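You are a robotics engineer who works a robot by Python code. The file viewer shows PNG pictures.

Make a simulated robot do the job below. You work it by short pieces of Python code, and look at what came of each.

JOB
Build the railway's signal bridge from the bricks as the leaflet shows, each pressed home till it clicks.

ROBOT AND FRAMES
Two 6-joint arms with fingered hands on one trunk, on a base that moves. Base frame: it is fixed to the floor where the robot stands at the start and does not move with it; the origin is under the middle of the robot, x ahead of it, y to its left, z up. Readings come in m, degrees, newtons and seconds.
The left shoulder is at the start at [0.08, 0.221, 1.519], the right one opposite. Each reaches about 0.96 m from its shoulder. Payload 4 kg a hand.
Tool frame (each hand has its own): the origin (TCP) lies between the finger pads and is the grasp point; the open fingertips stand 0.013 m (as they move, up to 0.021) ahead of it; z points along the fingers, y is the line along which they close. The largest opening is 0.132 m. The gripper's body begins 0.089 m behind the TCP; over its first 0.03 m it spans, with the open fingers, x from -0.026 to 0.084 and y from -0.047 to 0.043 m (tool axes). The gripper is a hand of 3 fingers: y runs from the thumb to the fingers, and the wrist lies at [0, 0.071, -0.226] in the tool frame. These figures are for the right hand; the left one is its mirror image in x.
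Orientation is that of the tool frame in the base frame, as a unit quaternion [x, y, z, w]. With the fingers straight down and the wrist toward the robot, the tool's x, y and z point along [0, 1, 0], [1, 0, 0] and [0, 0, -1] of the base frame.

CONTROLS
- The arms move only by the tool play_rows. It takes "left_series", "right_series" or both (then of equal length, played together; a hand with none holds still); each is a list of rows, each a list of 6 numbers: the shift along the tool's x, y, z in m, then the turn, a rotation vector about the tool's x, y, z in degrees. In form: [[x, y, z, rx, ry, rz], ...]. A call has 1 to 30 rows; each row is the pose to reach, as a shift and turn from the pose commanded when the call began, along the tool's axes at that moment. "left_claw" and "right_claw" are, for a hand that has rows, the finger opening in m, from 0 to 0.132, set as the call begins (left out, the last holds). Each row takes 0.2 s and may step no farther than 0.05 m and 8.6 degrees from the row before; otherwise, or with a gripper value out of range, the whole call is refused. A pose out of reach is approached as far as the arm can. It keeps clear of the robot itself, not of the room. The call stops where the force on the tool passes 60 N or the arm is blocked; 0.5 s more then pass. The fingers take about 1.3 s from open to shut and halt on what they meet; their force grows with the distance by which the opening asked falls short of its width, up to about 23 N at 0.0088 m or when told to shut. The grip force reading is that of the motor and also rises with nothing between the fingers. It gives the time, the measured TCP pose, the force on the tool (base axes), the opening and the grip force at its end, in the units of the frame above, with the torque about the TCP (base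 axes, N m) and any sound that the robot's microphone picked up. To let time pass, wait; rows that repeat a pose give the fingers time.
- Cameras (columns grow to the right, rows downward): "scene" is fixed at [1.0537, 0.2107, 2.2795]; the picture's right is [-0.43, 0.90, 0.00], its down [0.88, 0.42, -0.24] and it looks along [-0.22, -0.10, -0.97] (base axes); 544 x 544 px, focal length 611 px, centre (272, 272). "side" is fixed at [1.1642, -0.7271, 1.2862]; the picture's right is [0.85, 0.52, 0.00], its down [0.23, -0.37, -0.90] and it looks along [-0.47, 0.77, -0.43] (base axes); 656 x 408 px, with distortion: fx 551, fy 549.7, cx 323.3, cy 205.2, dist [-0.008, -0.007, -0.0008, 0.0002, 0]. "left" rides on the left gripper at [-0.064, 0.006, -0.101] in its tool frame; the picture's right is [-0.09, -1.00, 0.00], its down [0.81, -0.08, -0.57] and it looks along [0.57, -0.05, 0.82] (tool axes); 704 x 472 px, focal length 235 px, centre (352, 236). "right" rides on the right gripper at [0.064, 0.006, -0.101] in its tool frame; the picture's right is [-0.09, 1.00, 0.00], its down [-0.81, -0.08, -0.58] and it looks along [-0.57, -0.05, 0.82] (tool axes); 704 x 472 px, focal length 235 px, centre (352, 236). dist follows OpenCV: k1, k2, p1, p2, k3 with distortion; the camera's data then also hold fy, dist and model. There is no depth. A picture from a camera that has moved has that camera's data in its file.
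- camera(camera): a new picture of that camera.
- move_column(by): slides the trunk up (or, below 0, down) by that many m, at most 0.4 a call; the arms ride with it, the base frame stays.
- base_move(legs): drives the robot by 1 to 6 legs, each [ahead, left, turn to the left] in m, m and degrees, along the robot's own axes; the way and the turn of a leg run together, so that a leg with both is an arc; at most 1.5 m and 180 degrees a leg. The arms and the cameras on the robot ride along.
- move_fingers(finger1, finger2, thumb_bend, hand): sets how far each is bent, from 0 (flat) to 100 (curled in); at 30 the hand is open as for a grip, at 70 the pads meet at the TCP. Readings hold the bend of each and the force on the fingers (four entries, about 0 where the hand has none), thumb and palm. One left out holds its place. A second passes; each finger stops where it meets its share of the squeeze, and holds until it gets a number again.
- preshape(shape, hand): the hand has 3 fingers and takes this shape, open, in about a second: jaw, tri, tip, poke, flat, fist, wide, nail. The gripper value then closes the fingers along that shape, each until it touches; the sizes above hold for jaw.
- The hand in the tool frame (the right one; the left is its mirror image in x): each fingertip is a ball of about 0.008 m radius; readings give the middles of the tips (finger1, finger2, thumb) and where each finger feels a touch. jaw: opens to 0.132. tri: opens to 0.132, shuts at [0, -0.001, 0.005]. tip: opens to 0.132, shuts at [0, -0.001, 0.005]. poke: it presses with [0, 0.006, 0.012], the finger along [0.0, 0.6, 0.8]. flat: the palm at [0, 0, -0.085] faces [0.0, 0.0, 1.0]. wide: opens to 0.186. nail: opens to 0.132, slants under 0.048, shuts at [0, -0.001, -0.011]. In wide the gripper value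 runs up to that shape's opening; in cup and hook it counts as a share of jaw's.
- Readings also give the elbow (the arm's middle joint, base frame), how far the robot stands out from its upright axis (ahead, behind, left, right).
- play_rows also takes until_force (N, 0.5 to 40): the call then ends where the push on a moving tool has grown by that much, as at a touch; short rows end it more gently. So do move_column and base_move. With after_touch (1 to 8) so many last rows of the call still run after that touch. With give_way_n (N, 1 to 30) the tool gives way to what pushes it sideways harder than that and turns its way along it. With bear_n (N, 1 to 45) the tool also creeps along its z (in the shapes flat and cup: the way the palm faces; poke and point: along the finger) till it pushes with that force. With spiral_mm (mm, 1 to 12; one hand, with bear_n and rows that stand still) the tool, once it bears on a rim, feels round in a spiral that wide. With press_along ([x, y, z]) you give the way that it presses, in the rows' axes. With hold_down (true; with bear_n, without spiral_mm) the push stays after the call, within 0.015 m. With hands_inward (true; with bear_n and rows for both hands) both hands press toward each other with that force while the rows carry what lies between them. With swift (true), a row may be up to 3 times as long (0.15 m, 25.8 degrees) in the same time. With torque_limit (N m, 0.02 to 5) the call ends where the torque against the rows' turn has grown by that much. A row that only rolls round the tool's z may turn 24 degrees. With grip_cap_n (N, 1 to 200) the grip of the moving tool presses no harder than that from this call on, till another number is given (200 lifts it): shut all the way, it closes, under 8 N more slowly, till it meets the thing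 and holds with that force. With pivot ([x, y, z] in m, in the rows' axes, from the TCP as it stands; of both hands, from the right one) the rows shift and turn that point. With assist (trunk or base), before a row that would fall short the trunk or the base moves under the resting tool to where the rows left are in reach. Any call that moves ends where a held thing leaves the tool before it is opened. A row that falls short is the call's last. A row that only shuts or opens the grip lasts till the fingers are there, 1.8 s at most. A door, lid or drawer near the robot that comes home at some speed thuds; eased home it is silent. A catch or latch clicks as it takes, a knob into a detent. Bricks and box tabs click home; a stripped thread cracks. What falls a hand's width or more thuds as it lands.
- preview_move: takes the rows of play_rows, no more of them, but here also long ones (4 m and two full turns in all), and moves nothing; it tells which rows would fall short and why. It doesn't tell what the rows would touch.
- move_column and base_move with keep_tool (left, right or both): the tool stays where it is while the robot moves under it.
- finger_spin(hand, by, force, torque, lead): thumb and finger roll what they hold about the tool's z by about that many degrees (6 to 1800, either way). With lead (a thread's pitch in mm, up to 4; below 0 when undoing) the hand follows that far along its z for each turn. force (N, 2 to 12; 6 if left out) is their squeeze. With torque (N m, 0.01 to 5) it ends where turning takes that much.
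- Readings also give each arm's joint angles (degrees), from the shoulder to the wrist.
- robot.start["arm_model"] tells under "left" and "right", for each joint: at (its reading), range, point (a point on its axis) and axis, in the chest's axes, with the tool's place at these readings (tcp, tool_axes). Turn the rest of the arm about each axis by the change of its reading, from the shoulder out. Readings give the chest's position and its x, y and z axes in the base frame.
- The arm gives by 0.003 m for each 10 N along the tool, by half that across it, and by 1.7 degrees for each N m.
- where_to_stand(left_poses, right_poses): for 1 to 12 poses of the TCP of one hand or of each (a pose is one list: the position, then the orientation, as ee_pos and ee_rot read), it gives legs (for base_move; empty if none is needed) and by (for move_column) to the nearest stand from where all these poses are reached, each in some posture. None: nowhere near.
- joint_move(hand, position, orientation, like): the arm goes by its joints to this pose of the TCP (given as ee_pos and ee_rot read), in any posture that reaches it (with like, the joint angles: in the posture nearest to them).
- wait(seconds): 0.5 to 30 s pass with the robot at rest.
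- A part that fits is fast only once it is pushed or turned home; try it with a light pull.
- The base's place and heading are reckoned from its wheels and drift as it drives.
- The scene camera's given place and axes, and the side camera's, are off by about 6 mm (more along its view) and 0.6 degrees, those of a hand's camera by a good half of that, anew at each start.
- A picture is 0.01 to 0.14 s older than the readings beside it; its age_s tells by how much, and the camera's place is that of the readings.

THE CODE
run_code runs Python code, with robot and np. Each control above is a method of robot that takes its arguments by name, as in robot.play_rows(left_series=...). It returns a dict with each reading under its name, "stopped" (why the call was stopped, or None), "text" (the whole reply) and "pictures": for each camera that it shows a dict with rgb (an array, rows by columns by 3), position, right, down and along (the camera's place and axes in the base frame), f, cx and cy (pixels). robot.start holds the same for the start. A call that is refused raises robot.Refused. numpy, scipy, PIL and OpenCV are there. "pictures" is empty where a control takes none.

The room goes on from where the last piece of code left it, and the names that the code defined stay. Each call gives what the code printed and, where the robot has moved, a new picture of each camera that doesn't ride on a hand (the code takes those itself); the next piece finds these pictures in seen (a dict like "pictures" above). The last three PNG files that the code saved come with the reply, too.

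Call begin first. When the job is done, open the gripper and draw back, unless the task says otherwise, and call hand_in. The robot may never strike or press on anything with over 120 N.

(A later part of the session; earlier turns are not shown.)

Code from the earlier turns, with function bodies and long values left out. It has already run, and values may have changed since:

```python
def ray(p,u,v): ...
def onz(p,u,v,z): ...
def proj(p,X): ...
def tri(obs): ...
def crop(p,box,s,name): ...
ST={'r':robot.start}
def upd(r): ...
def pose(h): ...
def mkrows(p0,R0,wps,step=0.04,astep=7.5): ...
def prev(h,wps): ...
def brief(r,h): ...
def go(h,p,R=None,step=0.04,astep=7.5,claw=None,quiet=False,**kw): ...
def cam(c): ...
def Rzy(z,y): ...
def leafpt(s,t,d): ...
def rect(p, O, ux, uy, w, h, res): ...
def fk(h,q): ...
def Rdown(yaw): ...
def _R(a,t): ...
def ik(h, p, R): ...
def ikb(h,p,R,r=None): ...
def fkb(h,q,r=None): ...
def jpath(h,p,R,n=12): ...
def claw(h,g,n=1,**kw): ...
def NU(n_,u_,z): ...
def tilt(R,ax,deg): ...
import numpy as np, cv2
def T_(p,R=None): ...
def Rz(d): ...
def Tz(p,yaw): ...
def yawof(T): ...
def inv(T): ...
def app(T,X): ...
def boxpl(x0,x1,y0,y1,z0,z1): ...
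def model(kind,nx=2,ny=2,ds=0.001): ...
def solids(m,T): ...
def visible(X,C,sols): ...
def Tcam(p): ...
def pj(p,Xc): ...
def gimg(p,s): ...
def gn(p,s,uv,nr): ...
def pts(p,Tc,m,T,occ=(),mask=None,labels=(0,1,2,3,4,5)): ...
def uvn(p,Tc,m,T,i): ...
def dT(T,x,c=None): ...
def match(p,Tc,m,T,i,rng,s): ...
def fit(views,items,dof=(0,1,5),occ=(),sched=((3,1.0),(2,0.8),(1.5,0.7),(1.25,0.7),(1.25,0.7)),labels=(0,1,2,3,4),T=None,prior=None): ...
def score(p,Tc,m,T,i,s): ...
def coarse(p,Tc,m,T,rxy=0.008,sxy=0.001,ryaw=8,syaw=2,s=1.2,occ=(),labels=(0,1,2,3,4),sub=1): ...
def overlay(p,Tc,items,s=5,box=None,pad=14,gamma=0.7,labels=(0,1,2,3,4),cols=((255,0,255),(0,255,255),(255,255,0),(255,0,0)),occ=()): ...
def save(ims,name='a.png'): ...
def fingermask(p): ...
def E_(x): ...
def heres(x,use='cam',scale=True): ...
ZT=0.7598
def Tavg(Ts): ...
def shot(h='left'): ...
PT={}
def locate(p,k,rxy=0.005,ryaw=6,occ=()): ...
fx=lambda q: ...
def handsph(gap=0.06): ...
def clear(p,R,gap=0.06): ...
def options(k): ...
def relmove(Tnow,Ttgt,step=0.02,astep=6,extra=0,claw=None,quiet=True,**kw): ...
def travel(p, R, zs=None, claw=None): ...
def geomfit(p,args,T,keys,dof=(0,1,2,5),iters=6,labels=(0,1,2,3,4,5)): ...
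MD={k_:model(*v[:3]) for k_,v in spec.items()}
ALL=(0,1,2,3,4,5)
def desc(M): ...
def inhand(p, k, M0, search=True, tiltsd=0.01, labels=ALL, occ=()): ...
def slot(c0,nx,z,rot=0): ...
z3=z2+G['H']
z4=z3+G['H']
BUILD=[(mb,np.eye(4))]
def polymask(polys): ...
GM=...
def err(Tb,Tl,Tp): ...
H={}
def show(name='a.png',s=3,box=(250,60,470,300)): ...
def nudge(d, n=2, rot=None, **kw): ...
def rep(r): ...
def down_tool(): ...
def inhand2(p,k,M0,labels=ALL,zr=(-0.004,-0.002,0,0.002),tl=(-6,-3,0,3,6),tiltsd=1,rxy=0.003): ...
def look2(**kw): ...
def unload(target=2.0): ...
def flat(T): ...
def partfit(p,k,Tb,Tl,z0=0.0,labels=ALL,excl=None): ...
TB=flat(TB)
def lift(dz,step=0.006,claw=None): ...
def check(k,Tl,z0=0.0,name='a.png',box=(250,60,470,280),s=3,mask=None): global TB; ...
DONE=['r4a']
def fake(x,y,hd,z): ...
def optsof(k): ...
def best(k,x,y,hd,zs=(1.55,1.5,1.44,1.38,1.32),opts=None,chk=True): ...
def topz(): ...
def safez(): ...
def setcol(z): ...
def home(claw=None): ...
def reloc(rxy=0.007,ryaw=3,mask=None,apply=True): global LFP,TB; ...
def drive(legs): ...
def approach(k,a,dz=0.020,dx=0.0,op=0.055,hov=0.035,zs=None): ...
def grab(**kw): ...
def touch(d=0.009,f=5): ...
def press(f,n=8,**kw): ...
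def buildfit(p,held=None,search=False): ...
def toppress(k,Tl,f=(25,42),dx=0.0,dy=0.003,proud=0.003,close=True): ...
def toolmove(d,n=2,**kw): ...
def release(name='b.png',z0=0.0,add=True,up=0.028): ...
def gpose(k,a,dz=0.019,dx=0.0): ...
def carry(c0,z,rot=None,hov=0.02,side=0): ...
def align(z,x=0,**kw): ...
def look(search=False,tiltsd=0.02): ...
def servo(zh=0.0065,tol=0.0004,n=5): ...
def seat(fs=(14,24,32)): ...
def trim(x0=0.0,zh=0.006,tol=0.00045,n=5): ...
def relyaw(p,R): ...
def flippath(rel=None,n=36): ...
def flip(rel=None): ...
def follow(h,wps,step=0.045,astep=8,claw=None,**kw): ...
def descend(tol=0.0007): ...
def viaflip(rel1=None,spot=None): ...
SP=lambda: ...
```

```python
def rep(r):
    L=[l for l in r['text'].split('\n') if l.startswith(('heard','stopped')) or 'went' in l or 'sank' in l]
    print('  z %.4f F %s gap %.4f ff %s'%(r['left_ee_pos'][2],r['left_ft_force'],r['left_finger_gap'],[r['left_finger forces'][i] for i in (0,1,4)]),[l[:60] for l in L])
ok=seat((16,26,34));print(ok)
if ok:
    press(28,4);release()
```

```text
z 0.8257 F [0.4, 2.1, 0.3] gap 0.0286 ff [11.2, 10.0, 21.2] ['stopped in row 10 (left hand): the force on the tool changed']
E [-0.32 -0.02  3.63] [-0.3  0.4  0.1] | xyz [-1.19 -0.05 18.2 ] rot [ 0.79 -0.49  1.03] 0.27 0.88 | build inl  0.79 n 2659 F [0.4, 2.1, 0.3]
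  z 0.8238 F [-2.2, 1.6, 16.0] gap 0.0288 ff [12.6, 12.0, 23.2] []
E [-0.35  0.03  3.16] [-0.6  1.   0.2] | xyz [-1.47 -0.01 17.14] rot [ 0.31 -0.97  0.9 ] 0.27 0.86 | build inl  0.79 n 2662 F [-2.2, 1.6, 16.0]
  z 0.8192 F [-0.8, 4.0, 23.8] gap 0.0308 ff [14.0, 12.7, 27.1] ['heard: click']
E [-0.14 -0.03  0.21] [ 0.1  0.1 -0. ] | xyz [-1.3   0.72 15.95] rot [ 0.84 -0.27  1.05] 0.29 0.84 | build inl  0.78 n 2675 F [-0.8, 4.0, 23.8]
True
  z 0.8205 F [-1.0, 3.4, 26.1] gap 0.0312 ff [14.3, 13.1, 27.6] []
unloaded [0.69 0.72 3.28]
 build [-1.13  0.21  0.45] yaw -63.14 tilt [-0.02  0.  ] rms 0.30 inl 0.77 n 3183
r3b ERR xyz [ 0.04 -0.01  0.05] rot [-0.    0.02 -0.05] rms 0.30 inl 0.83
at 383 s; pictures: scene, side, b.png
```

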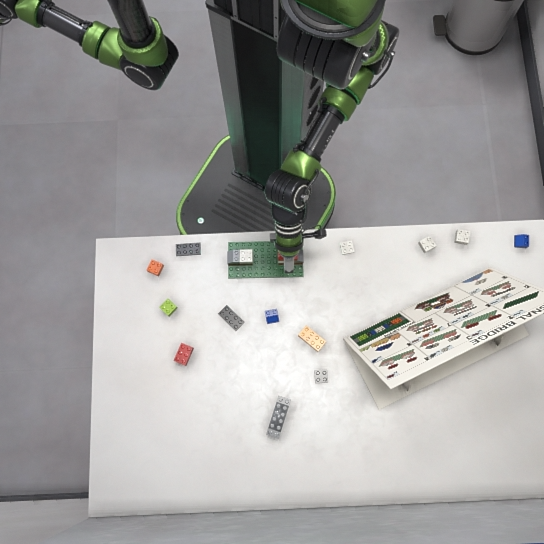

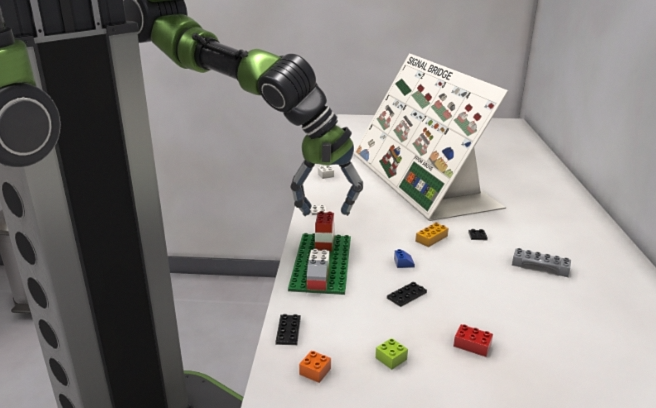

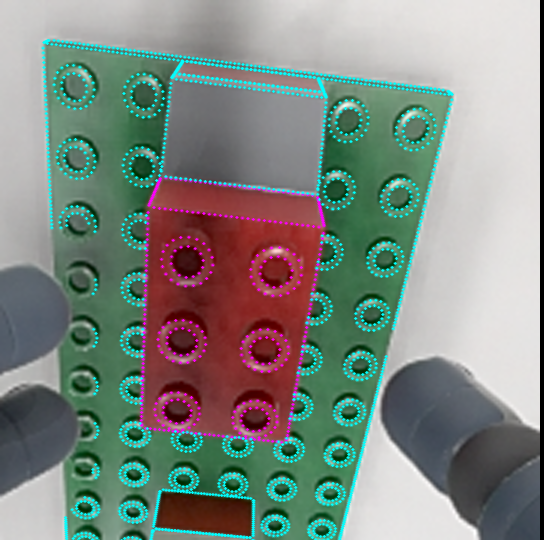

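```python
viaflip(spot=SP())
approach('r3a',90,dz=0.0195,zs=0.88)
assert H['inl']>0.7
descend();grab()
viaflip(spot=SP());carry(8,z3);servo(n=0);print(trim(-0.0002));show('b.png',s=3,box=(270,110,450,290))
```

```text
t=385.0 stop=None pos=[0.7942 0.0039 0.8998] F=[0.3, 0.5, 0.3] gap=0.0541 gf=0.1 J=[-14.8, -22.1, 0.0, 122.0, -37.1, -84.2, -112.6] {}
flip clear 0.214 lowest 0.877 (start 0.878) far (np.float64(0.8225856901731509), np.float64(0.9343216646771957))
t=393.1 stop=None pos=[0.7949 0.0044 0.9004] F=[-0.7, 0.4, 0.2] gap=0.0541 gf=0.1 J=[13.1, -21.9, 0.0, 122.2, 37.2, -84.8, 112.8] {}
t=395.6 stop=None pos=[ 1.0163 -0.0728  0.8141] F=[-0.1, -0.5, 0.6] gap=0.0541 gf=0.1 J=[0.6, 18.1, 0.0, 64.8, 40.4, -79.3, 91.6] {}
r3a moved [0.8 1.8 0.1] -0.1 rms 0.26 inl 0.88
inhand xyz [-0.98  0.8  22.06] rot [ 0.09 -0.26 -0.21] rms 0.27 inl 0.85
inhand xyz [-0.43  0.8  19.98] rot [ 0.12 -0.2  -0.38] rms 0.27 inl 0.87
inhand xyz [ 0.12 -0.02 19.55] rot [ 0.13 -0.17 -0.33] rms 0.26 inl 0.88
F [-0.4, 0.3, 0.4]
gap 0.0271 [11.9, 11.9, 0.0, 0.1, 23.8, 0.0] [-0.2, -0.5, 0.4] [[-0.0126, 0.0174, 0.0051], [0.0109, 0.0177, 0.0044], [0.0006, -0.0135, 0.0029]]
inhand xyz [ 0.54  2.04 18.75] rot [ 2.42 -0.12 -0.24] rms 0.25 inl 0.87
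t=404.6 stop=None pos=[0.7967 0.0033 0.897 ] F=[0.2, 0.1, -0.6] gap=0.027 gf=22.4 J=[13.3, -22.0, 0.0, 121.7, 37.4, -84.2, 111.7] {}
flip clear 0.214 lowest 0.875 (start 0.875) far (np.float64(0.8237874019701248), np.float64(0.9311477962075887))
t=412.7 stop=None pos=[0.7975 0.0049 0.8995] F=[-0.6, 0.1, -0.3] gap=0.0273 gf=23.1 J=[-14.9, -21.5, 0.0, 121.6, -37.2, -84.7, -112.4] {}
t=414.3 stop=None pos=[ 0.7364 -0.0486  0.8431] F=[0.7, 0.4, -0.1] gap=0.0273 gf=22.4 J=[-28.6, -29.8, 0.0, 117.8, -33.6, -69.7, -114.0] {}
E [-0.35 -2.65 19.86] [-1.1 -0.3 -0.5] | xyz [ 0.25  1.57 18.65] rot [ 1.47 -0.1  -0.15] 0.29 0.81 | build inl  0.79 n 2187 F [0.7, 0.4, -0.1]
E [-0.96 -0.05  8.9 ] [-0.5  0.   0.1] | xyz [ 0.15  1.69 18.52] rot [ 1.15 -0.16 -0.2 ] 0.28 0.84 | build inl  0.79 n 2002 F [0.3, -0.5, 0.6]
E [-0.23  1.2   7.15] [-0.4 -0.2  0.2] | xyz [ 0.18  1.7  18.54] rot [ 1.16 -0.09 -0.26] 0.28 0.85 | build inl  0.78 n 1947 F [-0.2, 0.6, -0.3]
E [-1.22  0.58  6.34] [-0.5  0.1  0.1] | xyz [ 0.    1.71 18.39] rot [ 1.06 -0.31 -0.22] 0.28 0.85 | build inl  0.78 n 1966 F [0.0, 0.3, 0.0]
E [-0.84  0.39  6.06] [-0.5 -0.1  0.1] | xyz [ 0.11  1.72 18.49] rot [ 1.09 -0.19 -0.22] 0.28 0.86 | build inl  0.78 n 1946 F [-0.1, 0.0, -0.5]
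E [-0.3  -0.46  5.84] [-0.5  0.   0.1] | xyz [ 0.12  1.7  18.51] rot [ 1.09 -0.21 -0.18] 0.28 0.85 | build inl  0.78 n 1945 F [0.2, -0.7, 0.4]
E [-0.38 -0.47  5.89] [-0.4 -0.1  0.1] | xyz [ 0.1   1.7  18.48] rot [ 1.13 -0.2  -0.2 ] 0.28 0.85 | build inl  0.79 n 1944 F [-0.7, 0.6, 1.1]
False
at 419 s; pictures: scene, side, a.png, b.png
```

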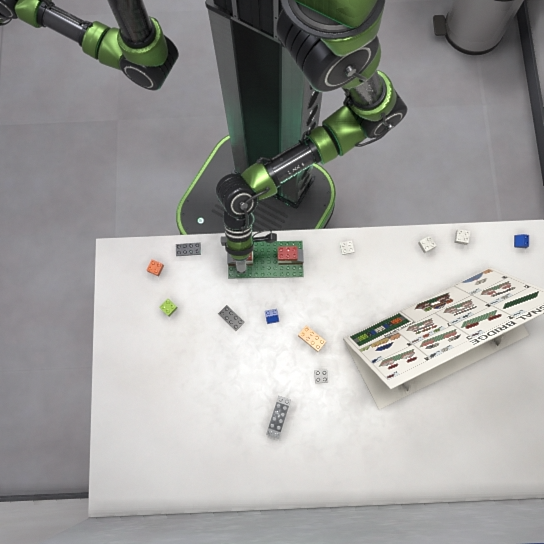

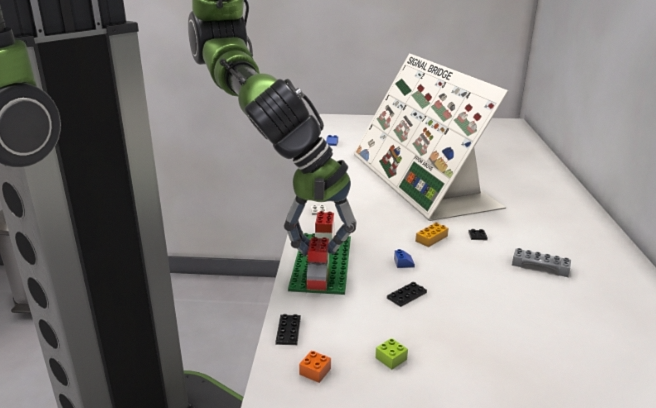

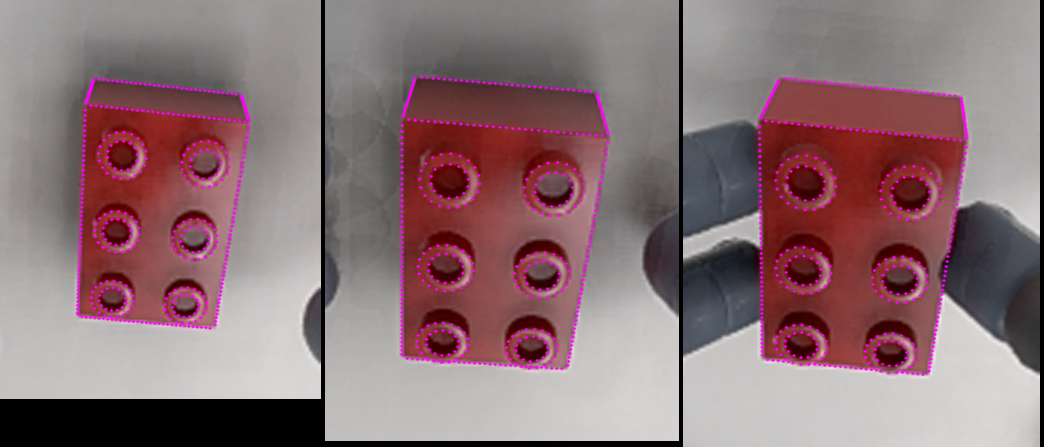

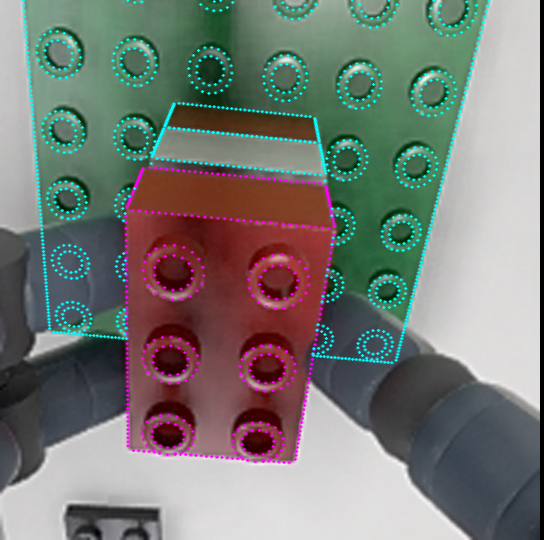

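```python
def seat(fs=(14,24,32)):
    touch(0.010);E=look()
    if abs(E[1,3])>0.0007 or abs(E[0,3]+0.0002)>0.0009 or E[2,3]>0.0048:
        print('not on the studs');return False
    for f in fs:
        r=press(f,6);look()
        if 'click' in r['text']:return True
    return False
ok=seat((16,26,34));print(ok)
if ok:
    press(28,4);release()
    setcol(1.43)
    approach('arch',270,dz=0.0205,hov=0.04)
```

```text
z 0.8257 F [-0.9, 0.0, 1.4] gap 0.0274 ff [11.3, 11.2, 22.3] ['stopped in row 8 (left hand): the force on the tool changed ']
E [-0.06 -0.02  3.46] [-0.5  0.1 -0. ] | xyz [ 0.1   1.68 18.38] rot [ 1.05 -0.31 -0.16] 0.28 0.85 | build inl  0.78 n 1914 F [-0.9, 0.0, 1.4]
  z 0.8225 F [-2.0, 1.1, 12.6] gap 0.0277 ff [12.9, 12.6, 24.2] []
E [-0.41 -0.04  1.55] [-0.7  0.4 -0.1] | xyz [-0.32  1.69 17.29] rot [ 0.74 -0.69 -0.18] 0.28 0.84 | build inl  0.78 n 1852 F [-2.0, 1.1, 12.6]
  z 0.8202 F [-1.2, 4.8, 24.6] gap 0.0311 ff [13.6, 13.5, 28.2] ['heard: click']
E [-0.02 -0.08  0.1 ] [-0.1 -0.2 -0. ] | xyz [-0.1   2.63 15.68] rot [ 1.33 -0.27 -0.21] 0.29 0.84 | build inl  0.77 n 1818 F [-1.2, 4.8, 24.6]
True
  z 0.8180 F [-1.0, 5.1, 26.9] gap 0.0315 ff [13.7, 13.7, 28.9] []
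unloaded [0.24 0.31 2.97]
 build [ 1.01 -0.81  0.57] yaw -63.09 tilt [-0.07  0.03] rms 0.32 inl 0.80 n 2269
r3a ERR xyz [ 0.18 -0.16  0.22] rot [-0.43 -0.16 -0.06] rms 0.28 inl 0.86
column 1.4325 None
t=438.6 stop=None pos=[1.0491 0.2039 0.8178] F=[-1.0, 0.3, -0.5] gap=0.0551 gf=0.1 J=[15.4, 28.0, 0.0, 55.8, -40.1, -83.0, -88.7] {}
arch moved [ 0.  -1.4  0.7] -0.1 rms 0.25 inl 0.88
at 439 s; pictures: scene, side, b.png, a.png
```

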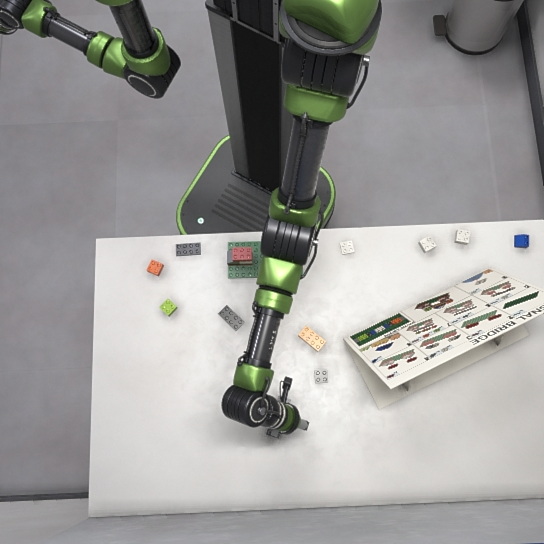

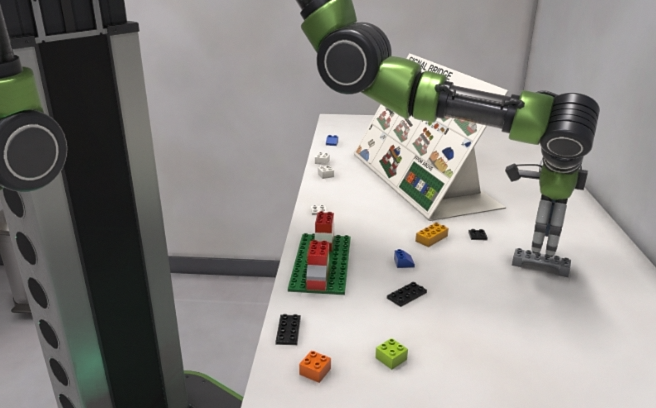

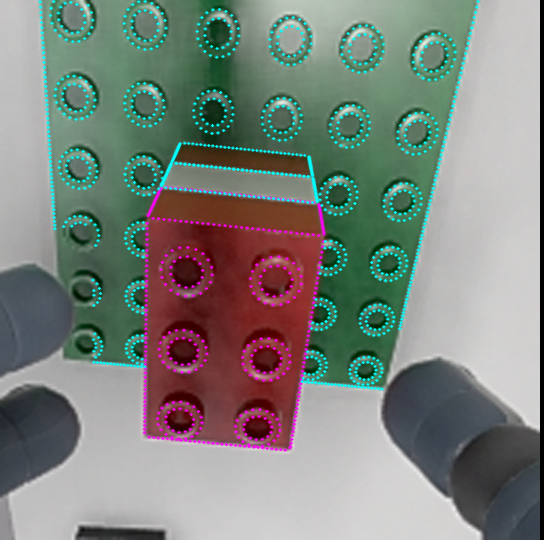

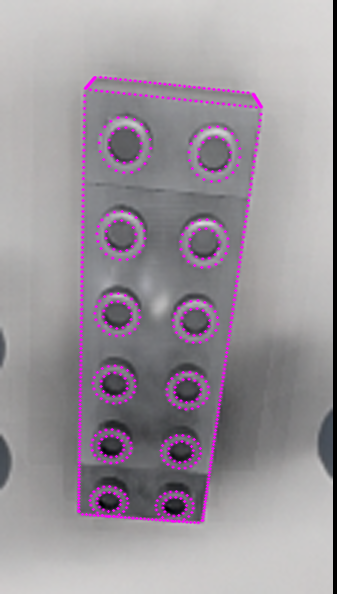

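```python
crop(seen['side'],(495,225,590,290),7,'b.png')
H['dz']=0.0208
descend();grab()
```

```text
inhand xyz [-0.51 -1.14 24.  ] rot [-0.08  0.01  0.43] rms 0.26 inl 0.88
inhand xyz [ 0.22 -0.27 23.37] rot [-0.04  0.05  0.43] rms 0.25 inl 0.88
inhand xyz [ 0.68 -0.36 21.62] rot [-0.01  0.04  0.44] rms 0.26 inl 0.88
inhand xyz [ 0.02 -0.15 20.09] rot [0.02 0.03 0.42] rms 0.25 inl 0.88
F [0.6, -0.2, 0.4]
gap 0.0291 [10.8, 11.2, 0.0, 0.1, 22.0, 0.0] [0.7, -0.2, -0.7] [[-0.0115, 0.0177, 0.0057], [0.0117, 0.0166, 0.0053], [-0.0002, -0.0152, 0.0033]]
inhand xyz [ 0.5   0.8  18.44] rot [2.57 0.13 0.05] rms 0.24 inl 0.88
at 447 s; pictures: scene, side, b.png, a.png
```

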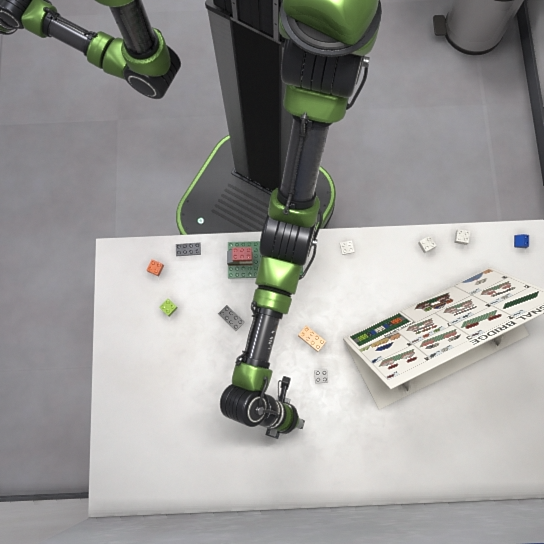

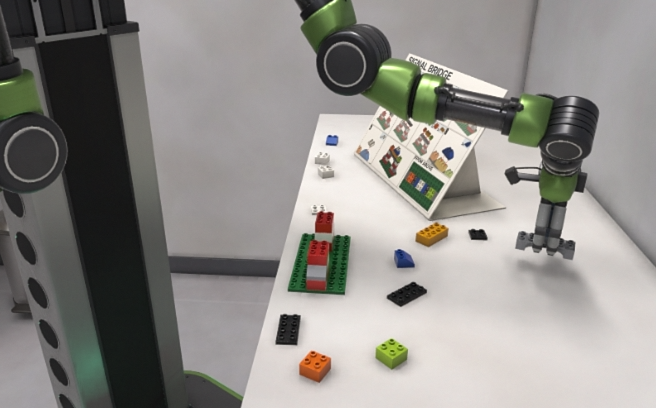

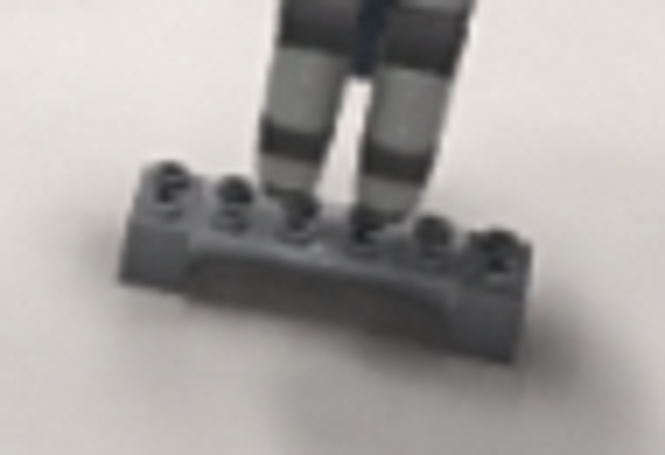

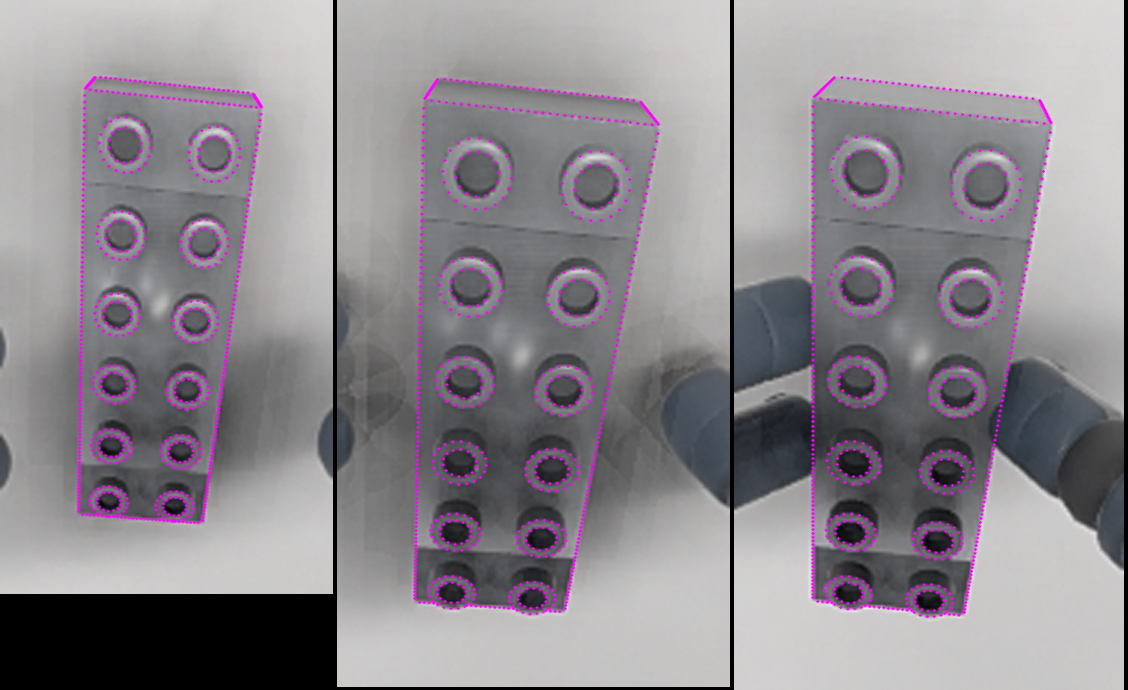

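```python
lift(0.04,0.015);setcol(1.48)
carry(3,z4);servo(n=0);print(trim(-0.0001));show('b.png',s=3,box=(260,60,460,300))
```

```text
column 1.4766 None
t=453.2 stop=None pos=[0.7142 0.0024 0.8618] F=[0.3, 0.2, 0.6] gap=0.0289 gf=22.8 J=[-17.9, -36.1, 0.0, 122.2, -31.4, -63.4, -122.2] {}
E [ 0.21  1.84 19.85] [-0.8  1.2  0.2] | xyz [ 0.4  0.7 18.6] rot [ 1.65 -0.88  0.21] 0.28 0.84 | build inl  0.75 n 1533 F [0.3, 0.2, 0.6]
E [-1.16 -0.94  9.65] [-0.5 -0.1 -0.2] | xyz [ 0.5   0.53 18.53] rot [ 1.42 -0.6   0.06] 0.26 0.86 | build inl  0.77 n 1511 F [0.5, 0.5, -0.3]
E [ 0.07 -0.97  7.19] [-0.4 -0.2 -0.1] | xyz [ 0.53  0.5  18.56] rot [ 1.49 -0.58  0.05] 0.28 0.83 | build inl  0.74 n 1532 F [-0.1, -0.1, -0.3]
E [ 0.08 -0.08  5.8 ] [-0.5 -0.1 -0.1] | xyz [ 0.54  0.52 18.61] rot [ 1.43 -0.61  0.07] 0.27 0.83 | build inl  0.74 n 1543 F [-0.7, 0.6, -0.6]
True
at 456 s; pictures: scene, side, b.png
```

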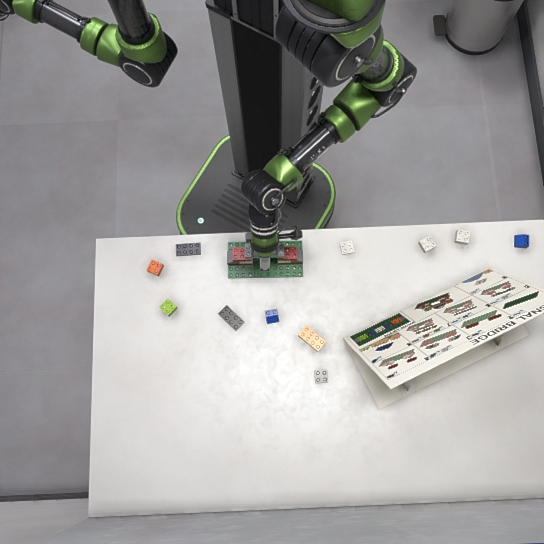

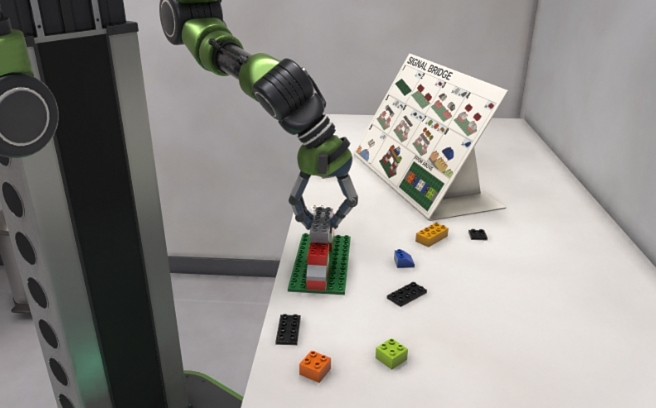

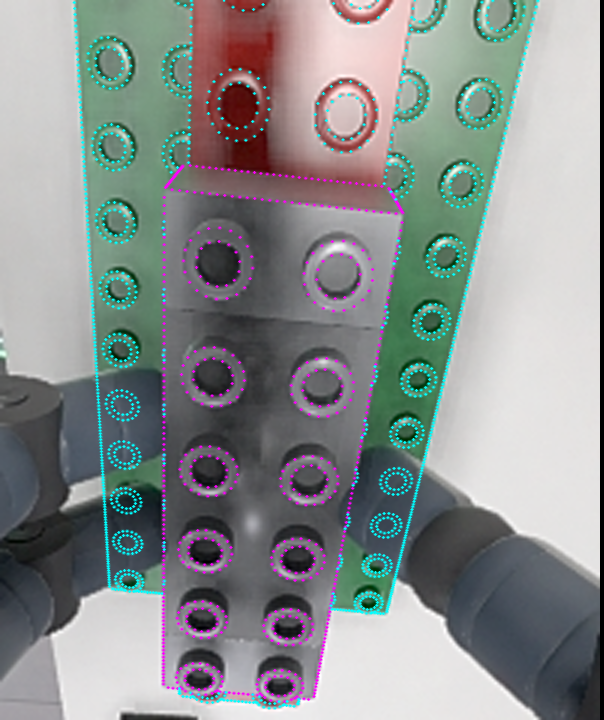

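```python
ok=seat((13,19));print(ok)
```

```text
z 0.8441 F [-0.4, 0.6, 0.9] gap 0.0295 ff [11.2, 11.3, 22.6] ['stopped in row 8 (left hand): the force on the tool changed ']
E [-0.03  0.03  3.22] [-0.7 -0.1 -0. ] | xyz [ 0.46  0.39 18.29] rot [ 1.22 -0.62  0.09] 0.29 0.83 | build inl  0.75 n 1561 F [-0.4, 0.6, 0.9]
  z 0.8406 F [-1.3, -0.3, 9.7] gap 0.0301 ff [12.4, 12.7, 23.1] []
E [-0.1  -0.03  1.17] [-1.3  0.9 -0. ] | xyz [ 0.17  0.47 17.38] rot [ 0.48 -1.69  0.03] 0.29 0.87 | build inl  0.78 n 1560 F [-1.3, -0.3, 9.7]
  z 0.8161 F [0.4, 0.1, -1.5] gap 0.0084 ff [0.5, 0.7, 1.6] ['heard: click']
E [ -0.31  -0.59 -26.72] [-1.3  1.3  0.8] | xyz [-0.44 -1.53 17.63] rot [ 0.65 -2.23 -0.89] 0.40 0.39 | build inl  0.45 n 2067 F [0.4, 0.1, -1.5]
True
at 461 s; pictures: scene, side
```

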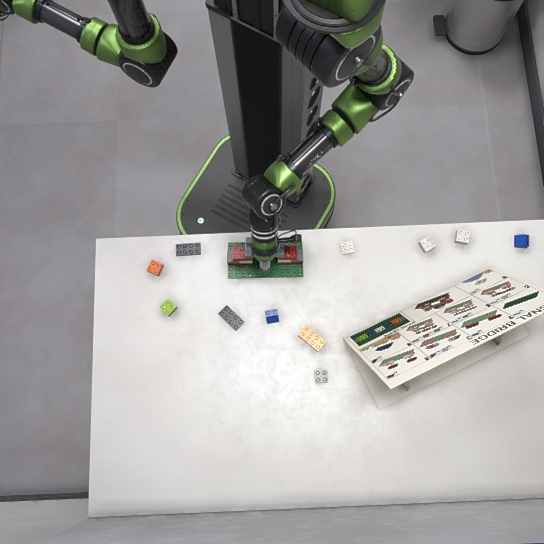

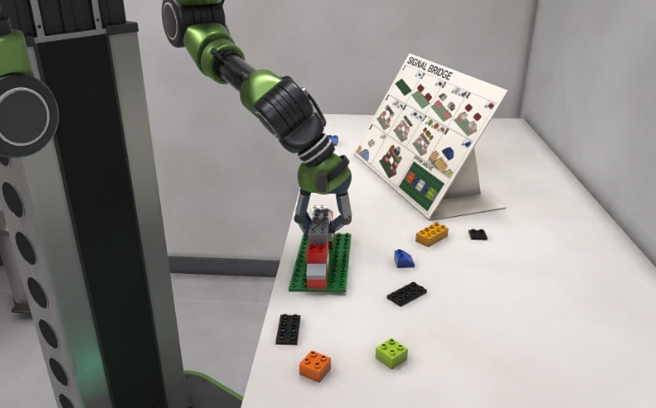

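```python
p=H['p'];crop(p,(200,0,560,400),2,'a.png');crop(seen['side'],(270,150,380,310),5,'b.png');print(ST['r']['left_fingertips'],ST['r'].get('left_touch'))
```

```text
[[-0.0116, 0.004, 0.0004], [0.0119, 0.0048, 0.0015], [0.0003, -0.0022, -0.0022]] [[-0.0107, 0.0188, -0.0216], [0.0119, 0.0188, -0.0215], [0.0004, -0.0115, -0.0253]]
at 461 s; pictures: a.png, b.png
```

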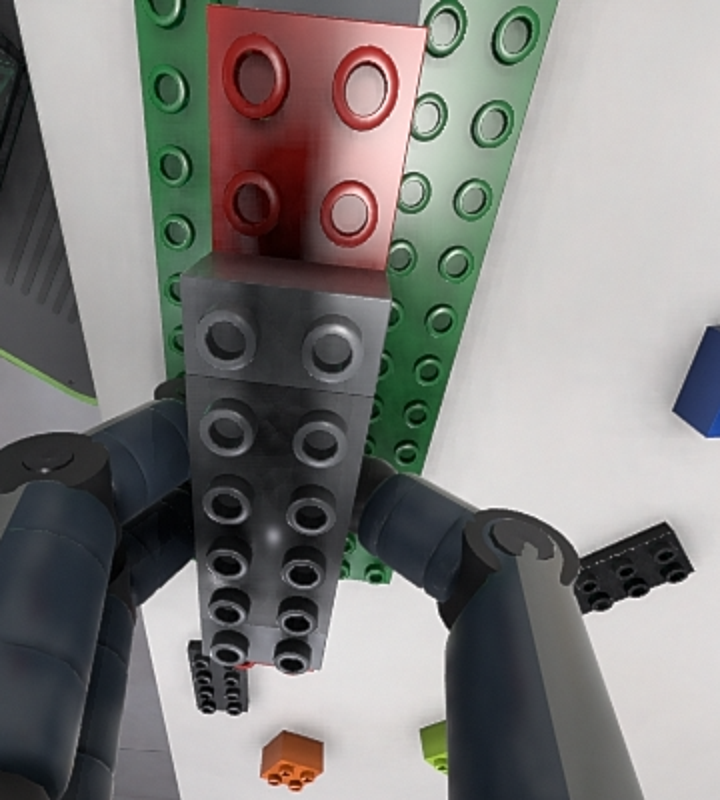

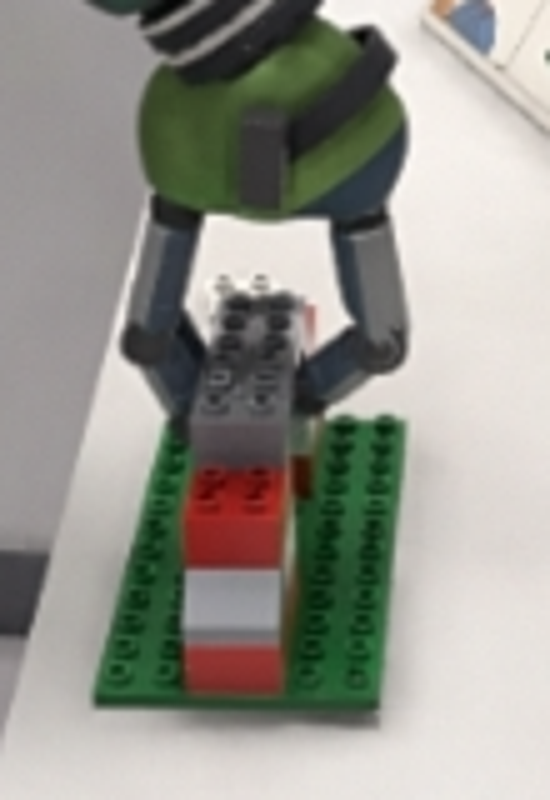

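```python
p['mask']=GM;items=BUILD+[(MD['arch'],H['Tl'])];o=[]
for dz in (0,0.002,0.004,0.006,0.008,0.01):
    T=T_([0,0,dz])@TB
    T,s=coarse(p,p['T'],MD['arch'],T@H['Tl'],rxy=0.006,sxy=0.0007,ryaw=2,syaw=1,sub=2);T=T@inv(H['Tl'])
    T,inf=fit([(p,p['T'])],items,range(6),T=T,sched=((4,1.2),(3,1),(3,1),(2.5,.9),(2,.8),(1.5,.7),(1.25,.7)),labels=ALL);print(dz,round(s,3),np.round(1000*(T-TB)[:3,3],1),np.degrees(T[:2,2]),yawof(T),inf['inl']);o.append((inf['inl'],T))
T=max(o,key=lambda x:x[0])[1]
print(app(T,np.array([[-.096,-.048,0],[-.096,.048,0],[.096,.048,0],[.096,-.048,0]]))[:,2]-ZT)
save(overlay(p,p['T'],[(m,T@t) for m,t in items],s=2,box=(240,0,500,350)))
```

```text
0 0.373 [-0.  -4.1  1.4] [-0.5456  0.125 ] -63.77138613717565 0.3807471264367816
0.002 0.43 [-0.1 -1.7  3. ] [-1.0715 -0.2584] -63.309514568996846 0.4911242603550296
0.004 0.462 [ 0.2 -1.6  3.1] [-1.2631 -0.3052] -63.31999256113551 0.5034246575342466
0.006 0.39 [-3.3  0.3  5.3] [ 0.2142 -0.1985] -62.954898041587626 0.37446808510638296
0.008 0.364 [-4.9  3.1  7.6] [ 0.2754 -0.7319] -62.838695556022614 0.3577417551704863
0.01 0.344 [-6.   4.9  9.5] [-0.0209 -0.2606] -63.24485473193563 0.36586791350087666
[0.0015 0.0036 0.0046 0.0025]
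at 461 s; pictures: a.png
```

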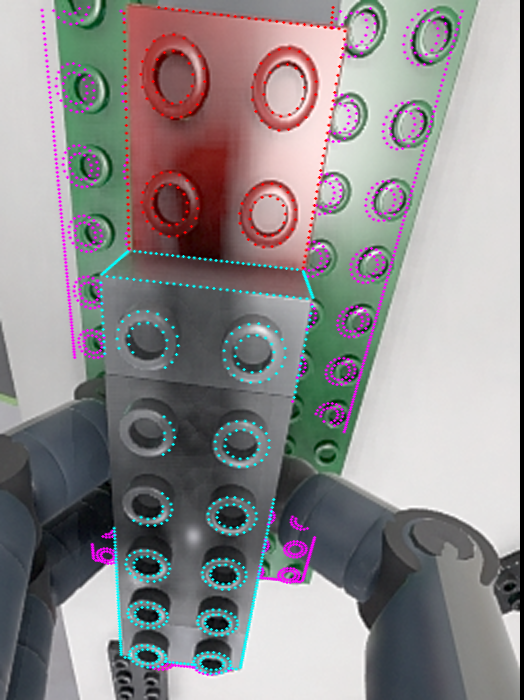

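```python
for g in (0.005,0.009,0.013,0.017,0.022,0.03,0.045,0.06):
    r=claw('left',g,2);rep(r)
r=lift(0.055,0.006);rep(r);claw('left',0.055,1)
TBs=TB.copy()
check('arch',H['Tl'],box=(260,40,460,280));print(TB[:3,3],yawof(TB))
```

```text
z 0.8165 F [-0.1, 0.0, -0.4] gap 0.0021 ff [0.1, 0.1, 0.1] []
  z 0.8165 F [-0.3, 0.5, 1.5] gap 0.0098 ff [0.0, 0.1, 0.0] []
  z 0.8165 F [-0.2, 0.5, 0.5] gap 0.0134 ff [0.0, 0.1, 0.0] []
  z 0.8165 F [-0.3, 0.5, -0.1] gap 0.0169 ff [0.1, 0.1, 0.1] []
  z 0.8165 F [-0.4, -0.3, -0.6] gap 0.0225 ff [0.0, 0.0, 0.0] []
  z 0.8165 F [-0.4, 0.1, -0.1] gap 0.0297 ff [0.1, 0.0, 0.0] []
  z 0.8164 F [-0.3, -0.1, 0.3] gap 0.0442 ff [0.0, 0.1, 0.0] []
  z 0.8165 F [0.3, 0.5, -0.1] gap 0.0598 ff [0.0, 0.0, 0.1] []
  z 0.8720 F [-0.8, -0.1, -0.7] gap 0.0598 ff [0.1, 0.1, 0.1] []
 build [-1.3  -0.51  0.24] yaw -63.03 tilt [ 0.02 -0.18] rms 0.31 inl 0.77 n 2436
arch ERR xyz [-0.18  0.    0.1 ] rot [-0.16 -0.11  0.02] rms 0.26 inl 0.85
[0.7104 0.0005 0.7598] -63.02951494914152
at 471 s; pictures: scene, side, a.png
```

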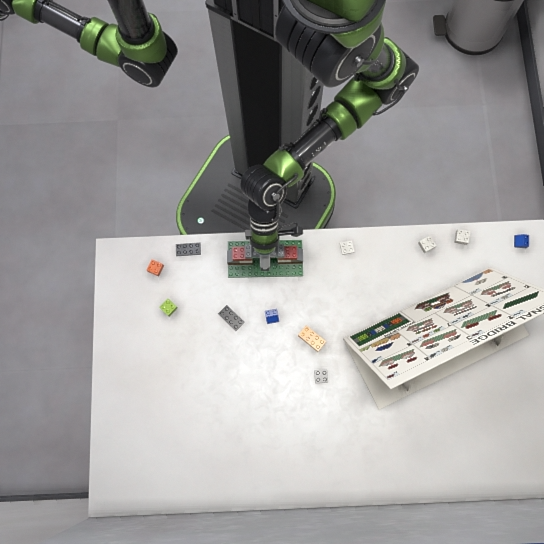

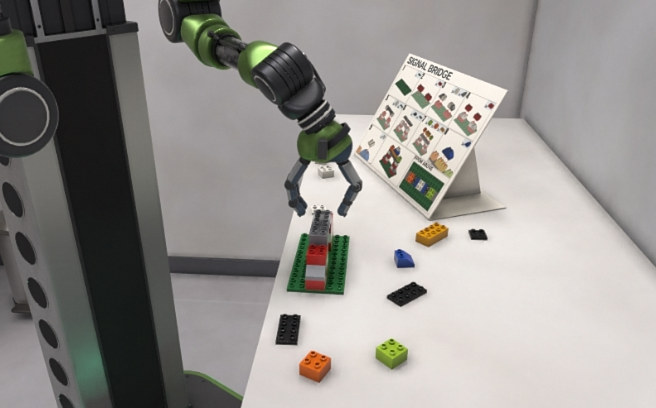

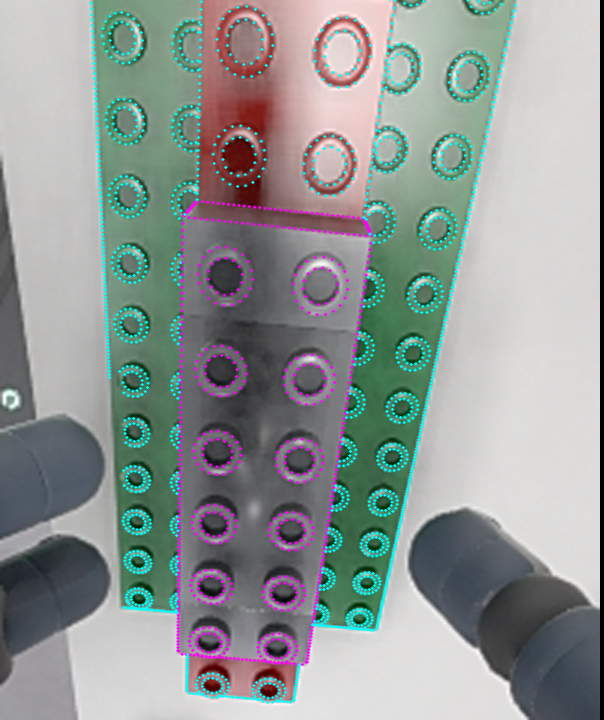

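```python
Ta=H['Tl'];BUILD.append((MD['arch'],Ta));DONE.append('arch')
for dx in (-0.028,0.028):
    toppress('arch',Ta,f=(24,),dx=dx,proud=0.0,close=dx<0);lift(0.018,0.004)
lift(0.012);claw('left',0.055,2);check('arch',Ta,name=None)
```

```text
z 0.8589 F [-0.5, 0.6, 1.0] gap 0.0001 ff [0.0, 0.1, 0.0] ['stopped in row 9 (left hand): the force on the tool changed ']
  z 0.8544 F [-5.4, -0.7, 23.8] gap 0.0001 ff [0.0, 0.0, 0.0] []
  z 0.8596 F [0.5, -1.0, 1.0] gap 0.0001 ff [0.0, 0.1, 0.1] ['stopped in row 10 (left hand): the force on the tool changed']
  z 0.8582 F [-5.0, -0.4, 22.7] gap 0.0001 ff [0.1, 0.1, 0.0] []
 build [ 1.86 -0.05  0.54] yaw -63.44 tilt [ 0.01 -0.1 ] rms 0.32 inl 0.76 n 2540
arch ERR xyz [ 0.3   0.   -0.55] rot [ 0.16 -0.49  0.11] rms 0.34 inl 0.73
at 492 s; pictures: scene, side
```

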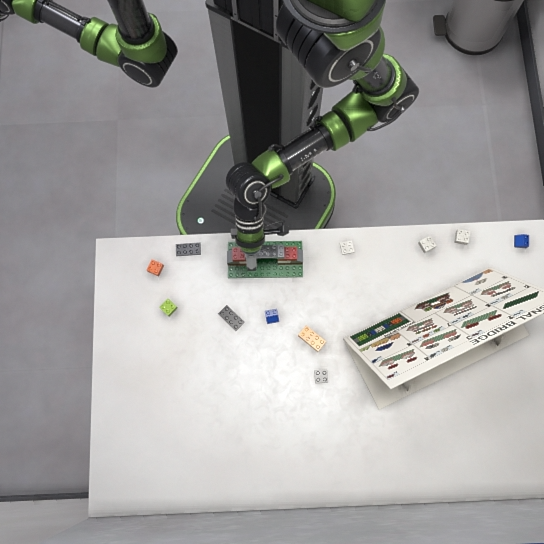

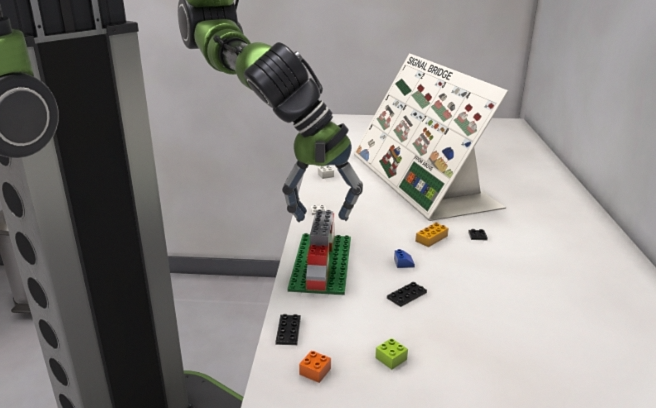

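```python
lift(0.02,0.02);drive([[0,0,30],[0.04,0.07,0]]);setcol(1.52);home();p=reloc()
for k_ in ('w3','w4'):
    options(k_);print([np.round(relyaw(gpose(k_,a)[:3,3],gpose(k_,a)[:3,:3])[0]) for a in (90,270,0,180)])
```

```text
drive None [0.4313, -0.1057, 26.1] [0.6089, 0.185, 0.8998]
column 1.5202 None
t=499.3 stop=None pos=[0.7032 0.0192 0.8974] F=[0.1, 0.6, 0.3] gap=0.0548 gf=0.0 J=[-57.3, -16.7, 0.0, 108.3, -35.1, -71.1, -116.7] {}
 build [-0.59  0.19  1.21] yaw -63.00 tilt [-0.13  0.06] rms 0.32 inl 0.76 n 3559
shift [-1.6  3.2] 0.44
w3 a90 yaw 147 m=[29 24 14  5 -5] clr 0.089 | a270 yaw -33 m=[38 39 30 21 12] clr 0.109 | a0 yaw 57 m=[-99   5  -7 -19 -30] clr 0.062 | a180 yaw -123 m=[41 27 21 16 13] clr 0.074
[np.float64(77.0), np.float64(-103.0), np.float64(-13.0), np.float64(167.0)]
w4 a90 yaw 105 m=[-99   7  -5 -17 -28] clr 0.061 | a270 yaw -75 m=[38 39 31 25 21] clr 0.073 | a0 yaw 15 m=[-99  21  11   1  -8] clr 0.050 | a180 yaw -165 m=[22 36 36 27 18] clr 0.062
[np.float64(21.0), np.float64(-159.0), np.float64(-69.0), np.float64(111.0)]
at 499 s; pictures: scene, side
```

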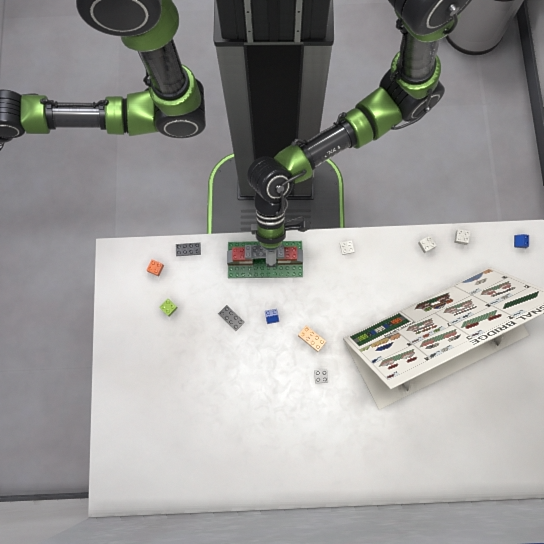

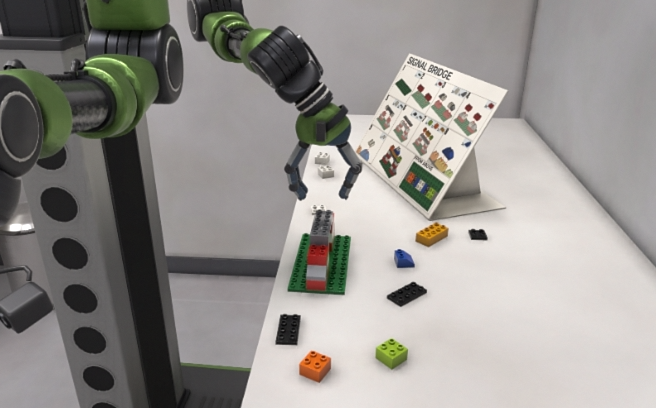

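```python
PT['w3']=T_([0.005,-0.001,0])@PT['w3']
approach('w3',270,dz=0.0195,dx=-0.001)
assert H['inl']>0.7
descend();grab();carry(1,z4,side=-1);servo(n=0);print(trim(-0.0004));show('b.png',s=3,box=(270,110,450,290))
```

```text
t=503.6 stop=None pos=[0.4905 0.3576 0.8175] F=[-0.3, 0.5, 0.3] gap=0.0548 gf=0.0 J=[26.6, -19.3, 0.0, 96.5, -40.6, -82.4, -78.8] {}
w3 moved [ 4.3 -0.3  1.3] -3.2 rms 0.29 inl 0.79
inhand xyz [ 1.26 -0.64 21.34] rot [-0.11  0.2  -0.21] rms 0.27 inl 0.82
inhand xyz [ 0.44  0.46 18.48] rot [-0.1   0.25 -0.27] rms 0.28 inl 0.78
inhand xyz [ 1.64  0.4  19.28] rot [-0.12  0.3  -0.34] rms 0.29 inl 0.79
F [0.0, 0.3, 0.0]
gap 0.0285 [11.2, 11.0, 0.0, 0.0, 22.2, 0.1] [0.1, -0.8, 1.1] [[-0.0121, 0.0188, 0.0041], [0.0109, 0.0174, 0.0058], [0.0003, -0.014, 0.003]]
inhand xyz [ 1.84  1.23 18.63] rot [ 2.55 -0.09 -0.26] rms 0.26 inl 0.84
t=515.1 stop=None pos=[0.6826 0.064  0.874 ] F=[-0.6, -0.1, 0.7] gap=0.0288 gf=22.9 J=[-48.8, -21.6, 0.0, 108.5, -30.9, -63.5, -122.8] {}
E [-1.13  0.04 32.33] [-0.1  0.2 -0.4] | xyz [ 1.67  0.83 18.14] rot [ 2.21 -0.36 -0.2 ] 0.23 0.89 | build inl  0.77 n 2484 F [-0.6, -0.1, 0.7]
E [-2.28 -0.4   7.4 ] [-0.1  0.1  0.1] | xyz [ 1.74  0.84 18.17] rot [ 2.2  -0.24 -0.14] 0.23 0.89 | build inl  0.78 n 2480 F [0.1, 0.1, 0.7]
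E [-2.04 -0.48  7.17] [-0.1  0.   0.1] | xyz [ 1.75  0.85 18.18] rot [ 2.18 -0.22 -0.13] 0.23 0.88 | build inl  0.79 n 2471 F [-1.1, 0.1, -0.3]
E [-0.57  0.08  6.6 ] [-2.2 -0.2  0.7] | xyz [ 1.67  0.24 18.  ] rot [ 0.11  0.04 -0.76] 0.24 0.87 | build inl  0.79 n 2454 F [-0.3, 0.5, -0.5]
E [-0.74  0.    6.76] [-2.  -0.5  0.1] | xyz [ 1.79  0.27 18.12] rot [-0.77  0.38 -0.64] 0.25 0.86 | build inl  0.79 n 2452 F [0.5, -0.6, -0.6]
E [ 0.07 -0.52  6.51] [-1.  -0.7  0. ] | xyz [ 1.79  0.3  18.12] rot [-0.88  0.4  -0.56] 0.24 0.85 | build inl  0.78 n 2446 F [0.8, -0.4, 0.1]
E [-1.17  0.53  5.75] [-0.1 -0.6  0. ] | xyz [ 1.79  0.33 18.07] rot [-0.76  0.46 -0.58] 0.25 0.86 | build inl  0.79 n 2411 F [1.0, 0.9, 0.4]
False
at 521 s; pictures: scene, side, a.png, b.png
```

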